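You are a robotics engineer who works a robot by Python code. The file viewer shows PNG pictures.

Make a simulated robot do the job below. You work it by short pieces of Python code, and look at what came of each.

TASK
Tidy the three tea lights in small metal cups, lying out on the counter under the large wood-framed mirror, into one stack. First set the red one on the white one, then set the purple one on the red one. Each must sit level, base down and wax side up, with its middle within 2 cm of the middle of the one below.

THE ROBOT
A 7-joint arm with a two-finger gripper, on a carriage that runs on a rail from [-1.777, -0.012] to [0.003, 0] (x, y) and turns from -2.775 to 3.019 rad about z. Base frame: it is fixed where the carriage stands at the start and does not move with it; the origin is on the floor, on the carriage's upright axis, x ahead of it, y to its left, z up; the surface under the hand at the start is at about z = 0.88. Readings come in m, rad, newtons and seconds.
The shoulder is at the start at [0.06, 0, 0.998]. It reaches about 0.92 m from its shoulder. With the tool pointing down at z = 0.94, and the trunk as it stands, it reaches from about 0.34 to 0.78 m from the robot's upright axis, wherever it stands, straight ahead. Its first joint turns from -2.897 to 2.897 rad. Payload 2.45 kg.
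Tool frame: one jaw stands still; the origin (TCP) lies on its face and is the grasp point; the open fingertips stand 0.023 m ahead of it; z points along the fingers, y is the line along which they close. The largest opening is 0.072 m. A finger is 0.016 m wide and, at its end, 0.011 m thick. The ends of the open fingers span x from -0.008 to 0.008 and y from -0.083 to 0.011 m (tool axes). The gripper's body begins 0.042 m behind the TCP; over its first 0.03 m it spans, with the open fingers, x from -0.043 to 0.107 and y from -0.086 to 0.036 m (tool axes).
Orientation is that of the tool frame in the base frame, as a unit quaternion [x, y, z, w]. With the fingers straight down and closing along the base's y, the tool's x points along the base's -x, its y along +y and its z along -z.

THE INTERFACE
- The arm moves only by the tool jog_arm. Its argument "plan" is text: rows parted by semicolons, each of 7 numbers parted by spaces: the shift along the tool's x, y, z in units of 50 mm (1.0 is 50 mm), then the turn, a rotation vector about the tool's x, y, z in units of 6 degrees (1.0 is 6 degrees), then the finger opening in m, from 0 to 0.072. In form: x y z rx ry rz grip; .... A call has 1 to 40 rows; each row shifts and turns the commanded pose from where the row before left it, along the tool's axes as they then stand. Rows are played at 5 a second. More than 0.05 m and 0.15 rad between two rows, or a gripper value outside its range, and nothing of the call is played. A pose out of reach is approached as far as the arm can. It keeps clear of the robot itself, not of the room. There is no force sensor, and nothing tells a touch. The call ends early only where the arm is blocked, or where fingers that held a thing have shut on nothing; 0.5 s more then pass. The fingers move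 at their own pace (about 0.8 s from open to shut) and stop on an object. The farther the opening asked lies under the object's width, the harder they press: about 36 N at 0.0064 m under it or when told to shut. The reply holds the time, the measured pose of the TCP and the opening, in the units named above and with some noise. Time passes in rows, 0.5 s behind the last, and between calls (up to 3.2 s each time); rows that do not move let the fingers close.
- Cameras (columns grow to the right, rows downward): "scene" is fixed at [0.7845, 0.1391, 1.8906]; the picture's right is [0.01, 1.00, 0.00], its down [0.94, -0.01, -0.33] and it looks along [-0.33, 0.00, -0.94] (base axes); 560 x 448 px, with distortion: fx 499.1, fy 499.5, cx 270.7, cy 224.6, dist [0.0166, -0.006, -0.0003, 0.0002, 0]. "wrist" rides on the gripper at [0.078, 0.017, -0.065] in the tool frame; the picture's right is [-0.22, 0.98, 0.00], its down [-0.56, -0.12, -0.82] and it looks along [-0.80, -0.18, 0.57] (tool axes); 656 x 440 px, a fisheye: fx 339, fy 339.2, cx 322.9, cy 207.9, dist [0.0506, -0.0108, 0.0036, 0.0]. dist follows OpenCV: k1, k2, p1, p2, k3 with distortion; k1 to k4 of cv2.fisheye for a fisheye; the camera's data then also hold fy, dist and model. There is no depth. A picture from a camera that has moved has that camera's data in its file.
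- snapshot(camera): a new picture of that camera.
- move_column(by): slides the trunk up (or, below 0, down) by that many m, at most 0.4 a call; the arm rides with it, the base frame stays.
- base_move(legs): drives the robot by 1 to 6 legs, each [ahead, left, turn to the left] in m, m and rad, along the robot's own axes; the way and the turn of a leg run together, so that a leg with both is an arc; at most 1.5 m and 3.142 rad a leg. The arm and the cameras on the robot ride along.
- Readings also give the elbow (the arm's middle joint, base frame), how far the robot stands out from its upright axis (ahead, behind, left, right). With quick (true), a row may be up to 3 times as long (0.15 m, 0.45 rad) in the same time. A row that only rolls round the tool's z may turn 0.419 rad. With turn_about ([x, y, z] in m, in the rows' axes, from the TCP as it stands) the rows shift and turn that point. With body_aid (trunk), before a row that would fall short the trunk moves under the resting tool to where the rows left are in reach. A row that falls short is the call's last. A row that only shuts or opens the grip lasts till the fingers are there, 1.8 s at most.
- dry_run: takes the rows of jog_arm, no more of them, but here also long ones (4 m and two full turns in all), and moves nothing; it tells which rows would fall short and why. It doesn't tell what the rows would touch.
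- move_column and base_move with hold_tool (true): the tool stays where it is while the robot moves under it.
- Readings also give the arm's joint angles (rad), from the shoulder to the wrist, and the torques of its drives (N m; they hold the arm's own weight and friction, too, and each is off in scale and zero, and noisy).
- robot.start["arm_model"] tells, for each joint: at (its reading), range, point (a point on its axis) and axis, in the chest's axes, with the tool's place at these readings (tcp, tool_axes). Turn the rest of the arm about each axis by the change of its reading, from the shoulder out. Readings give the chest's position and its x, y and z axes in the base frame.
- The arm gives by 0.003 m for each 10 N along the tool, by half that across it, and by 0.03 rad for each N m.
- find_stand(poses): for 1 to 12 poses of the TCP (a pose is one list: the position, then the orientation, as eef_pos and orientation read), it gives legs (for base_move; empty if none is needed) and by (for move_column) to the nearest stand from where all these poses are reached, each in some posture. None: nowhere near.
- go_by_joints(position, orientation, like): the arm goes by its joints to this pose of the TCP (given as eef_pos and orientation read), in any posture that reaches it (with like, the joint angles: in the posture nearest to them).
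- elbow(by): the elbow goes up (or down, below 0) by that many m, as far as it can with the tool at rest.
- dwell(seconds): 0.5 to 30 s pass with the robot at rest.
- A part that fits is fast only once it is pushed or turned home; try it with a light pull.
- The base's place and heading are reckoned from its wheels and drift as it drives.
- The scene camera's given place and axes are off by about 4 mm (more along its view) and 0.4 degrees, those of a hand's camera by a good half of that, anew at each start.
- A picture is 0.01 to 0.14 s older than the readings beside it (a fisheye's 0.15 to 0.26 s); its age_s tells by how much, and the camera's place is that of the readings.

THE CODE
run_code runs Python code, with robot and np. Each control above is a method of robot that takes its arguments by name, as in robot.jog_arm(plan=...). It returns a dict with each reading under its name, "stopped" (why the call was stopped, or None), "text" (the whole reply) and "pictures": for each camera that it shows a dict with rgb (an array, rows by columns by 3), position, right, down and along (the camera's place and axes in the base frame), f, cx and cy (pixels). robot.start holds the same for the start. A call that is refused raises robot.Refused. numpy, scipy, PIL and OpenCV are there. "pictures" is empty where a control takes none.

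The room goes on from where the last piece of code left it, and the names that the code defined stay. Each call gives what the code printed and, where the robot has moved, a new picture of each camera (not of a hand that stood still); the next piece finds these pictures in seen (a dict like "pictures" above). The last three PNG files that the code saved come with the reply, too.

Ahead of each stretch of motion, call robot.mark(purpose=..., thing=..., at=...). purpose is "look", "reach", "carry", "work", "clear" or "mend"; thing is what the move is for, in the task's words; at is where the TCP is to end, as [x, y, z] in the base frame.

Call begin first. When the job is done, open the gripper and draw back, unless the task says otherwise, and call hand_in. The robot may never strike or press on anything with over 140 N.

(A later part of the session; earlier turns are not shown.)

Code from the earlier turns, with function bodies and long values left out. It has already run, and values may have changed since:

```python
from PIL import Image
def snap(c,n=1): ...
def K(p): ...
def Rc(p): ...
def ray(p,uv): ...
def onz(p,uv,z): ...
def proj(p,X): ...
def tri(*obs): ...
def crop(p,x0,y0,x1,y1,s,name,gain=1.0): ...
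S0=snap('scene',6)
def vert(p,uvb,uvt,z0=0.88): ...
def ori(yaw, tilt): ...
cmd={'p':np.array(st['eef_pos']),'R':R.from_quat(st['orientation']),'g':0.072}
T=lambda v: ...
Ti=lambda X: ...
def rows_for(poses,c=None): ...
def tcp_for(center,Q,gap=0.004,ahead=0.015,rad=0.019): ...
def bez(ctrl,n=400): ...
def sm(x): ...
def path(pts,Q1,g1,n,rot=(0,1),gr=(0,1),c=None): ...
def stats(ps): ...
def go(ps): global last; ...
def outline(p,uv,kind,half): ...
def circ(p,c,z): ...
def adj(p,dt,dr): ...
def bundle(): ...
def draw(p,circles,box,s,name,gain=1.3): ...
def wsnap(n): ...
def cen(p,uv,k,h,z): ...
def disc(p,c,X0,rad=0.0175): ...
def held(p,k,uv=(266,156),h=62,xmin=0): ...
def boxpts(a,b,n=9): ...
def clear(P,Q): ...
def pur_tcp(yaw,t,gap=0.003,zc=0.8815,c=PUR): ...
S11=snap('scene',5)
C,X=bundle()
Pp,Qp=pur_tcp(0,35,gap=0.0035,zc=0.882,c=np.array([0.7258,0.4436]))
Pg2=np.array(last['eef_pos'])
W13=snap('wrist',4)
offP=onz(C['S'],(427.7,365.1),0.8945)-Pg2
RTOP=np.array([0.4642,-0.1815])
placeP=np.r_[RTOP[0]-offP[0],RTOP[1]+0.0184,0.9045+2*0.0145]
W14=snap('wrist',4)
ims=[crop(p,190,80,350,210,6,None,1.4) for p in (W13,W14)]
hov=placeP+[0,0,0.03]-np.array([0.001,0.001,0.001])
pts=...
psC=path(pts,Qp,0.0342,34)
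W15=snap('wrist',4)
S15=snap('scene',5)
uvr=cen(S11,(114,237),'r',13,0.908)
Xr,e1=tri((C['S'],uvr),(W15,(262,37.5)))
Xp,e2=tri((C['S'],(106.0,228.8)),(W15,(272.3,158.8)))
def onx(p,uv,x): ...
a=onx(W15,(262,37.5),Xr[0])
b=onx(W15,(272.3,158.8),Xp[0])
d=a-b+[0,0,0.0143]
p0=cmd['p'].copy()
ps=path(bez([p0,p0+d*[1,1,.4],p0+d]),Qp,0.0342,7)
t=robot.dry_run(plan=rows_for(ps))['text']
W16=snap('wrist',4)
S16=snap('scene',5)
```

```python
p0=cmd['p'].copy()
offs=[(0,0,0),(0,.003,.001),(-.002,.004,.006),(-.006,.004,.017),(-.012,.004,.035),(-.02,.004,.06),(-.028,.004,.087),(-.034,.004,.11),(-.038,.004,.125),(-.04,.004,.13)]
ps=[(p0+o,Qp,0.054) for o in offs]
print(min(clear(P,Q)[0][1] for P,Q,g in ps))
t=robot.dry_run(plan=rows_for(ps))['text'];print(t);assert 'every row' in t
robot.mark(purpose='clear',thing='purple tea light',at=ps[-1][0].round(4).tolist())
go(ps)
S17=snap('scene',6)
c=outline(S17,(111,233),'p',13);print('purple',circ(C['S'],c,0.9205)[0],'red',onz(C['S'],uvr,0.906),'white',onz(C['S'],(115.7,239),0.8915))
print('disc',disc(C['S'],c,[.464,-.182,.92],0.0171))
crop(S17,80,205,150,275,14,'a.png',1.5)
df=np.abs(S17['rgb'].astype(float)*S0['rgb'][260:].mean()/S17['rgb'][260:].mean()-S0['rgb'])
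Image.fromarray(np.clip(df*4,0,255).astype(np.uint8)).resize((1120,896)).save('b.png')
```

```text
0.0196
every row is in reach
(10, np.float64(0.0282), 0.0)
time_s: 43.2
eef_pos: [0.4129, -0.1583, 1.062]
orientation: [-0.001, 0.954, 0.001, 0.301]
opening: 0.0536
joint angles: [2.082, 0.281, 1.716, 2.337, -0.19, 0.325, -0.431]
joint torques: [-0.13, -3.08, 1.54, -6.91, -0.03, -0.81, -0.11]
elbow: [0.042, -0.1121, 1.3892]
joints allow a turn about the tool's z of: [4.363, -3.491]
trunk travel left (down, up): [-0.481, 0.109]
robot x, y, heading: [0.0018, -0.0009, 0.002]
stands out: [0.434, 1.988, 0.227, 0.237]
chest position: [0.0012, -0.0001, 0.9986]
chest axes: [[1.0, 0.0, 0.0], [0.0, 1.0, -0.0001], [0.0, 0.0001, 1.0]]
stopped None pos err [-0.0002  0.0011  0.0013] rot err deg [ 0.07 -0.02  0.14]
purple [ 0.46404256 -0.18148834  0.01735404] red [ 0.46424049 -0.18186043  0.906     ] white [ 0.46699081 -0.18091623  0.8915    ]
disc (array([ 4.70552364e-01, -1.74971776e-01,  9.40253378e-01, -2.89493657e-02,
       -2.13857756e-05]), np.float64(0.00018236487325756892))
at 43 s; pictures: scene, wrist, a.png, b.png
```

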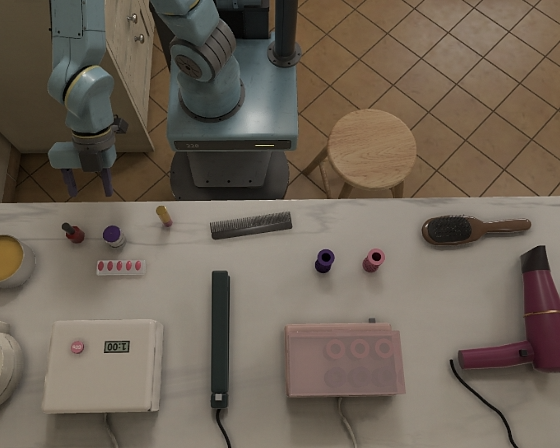

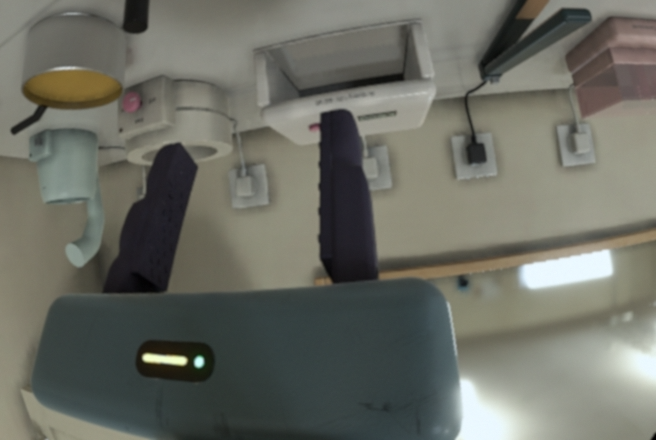

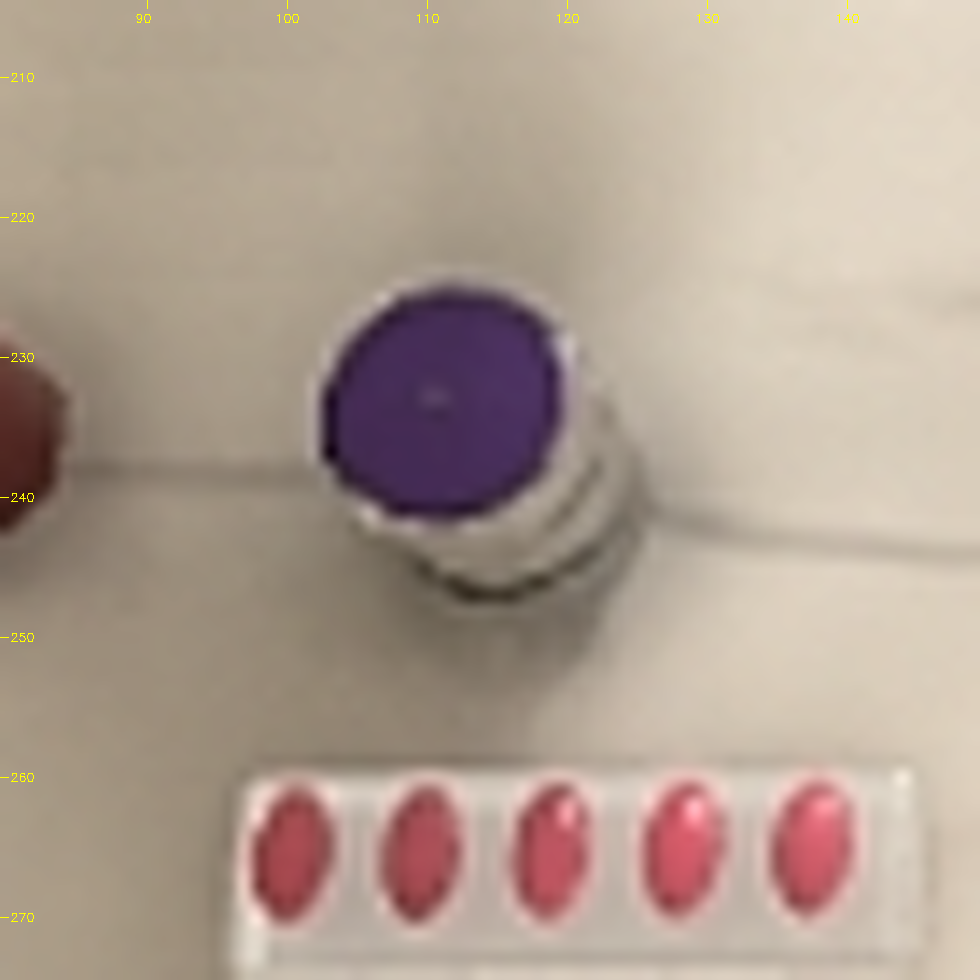

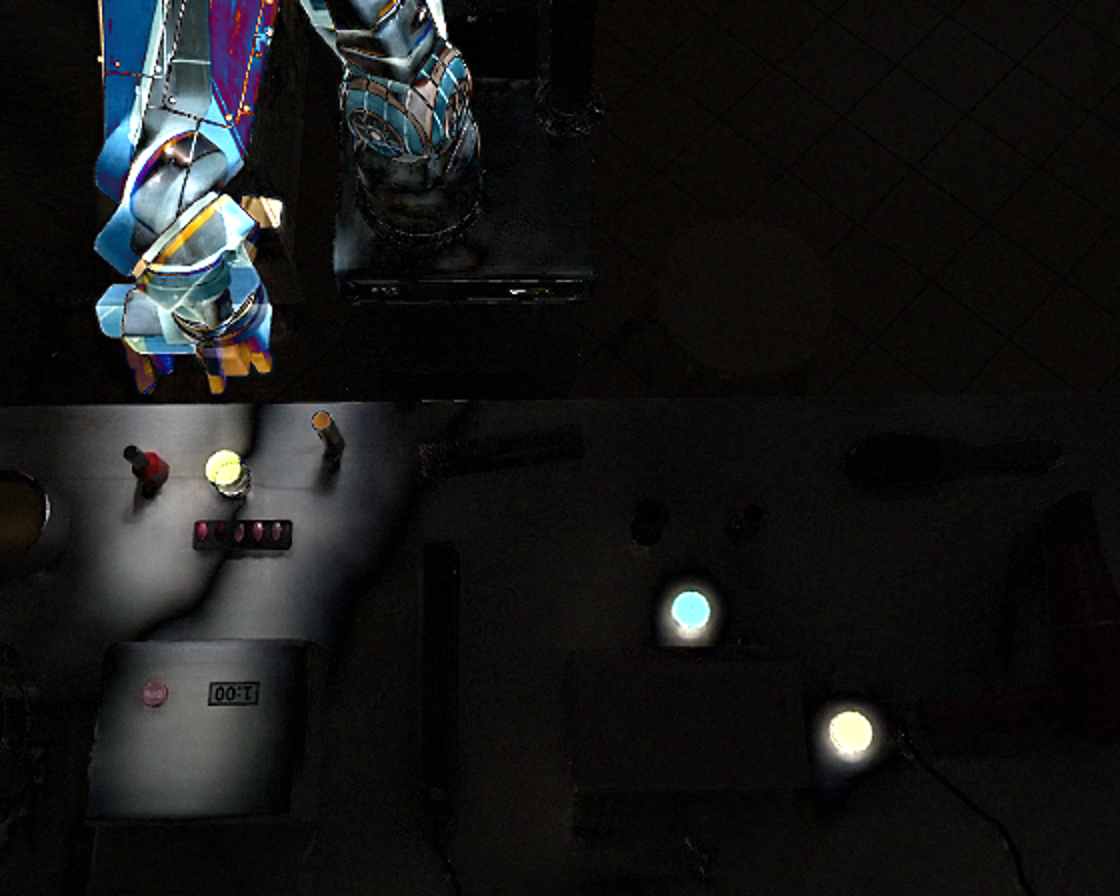

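Request:
hand_in()

```text
Handed in.
```

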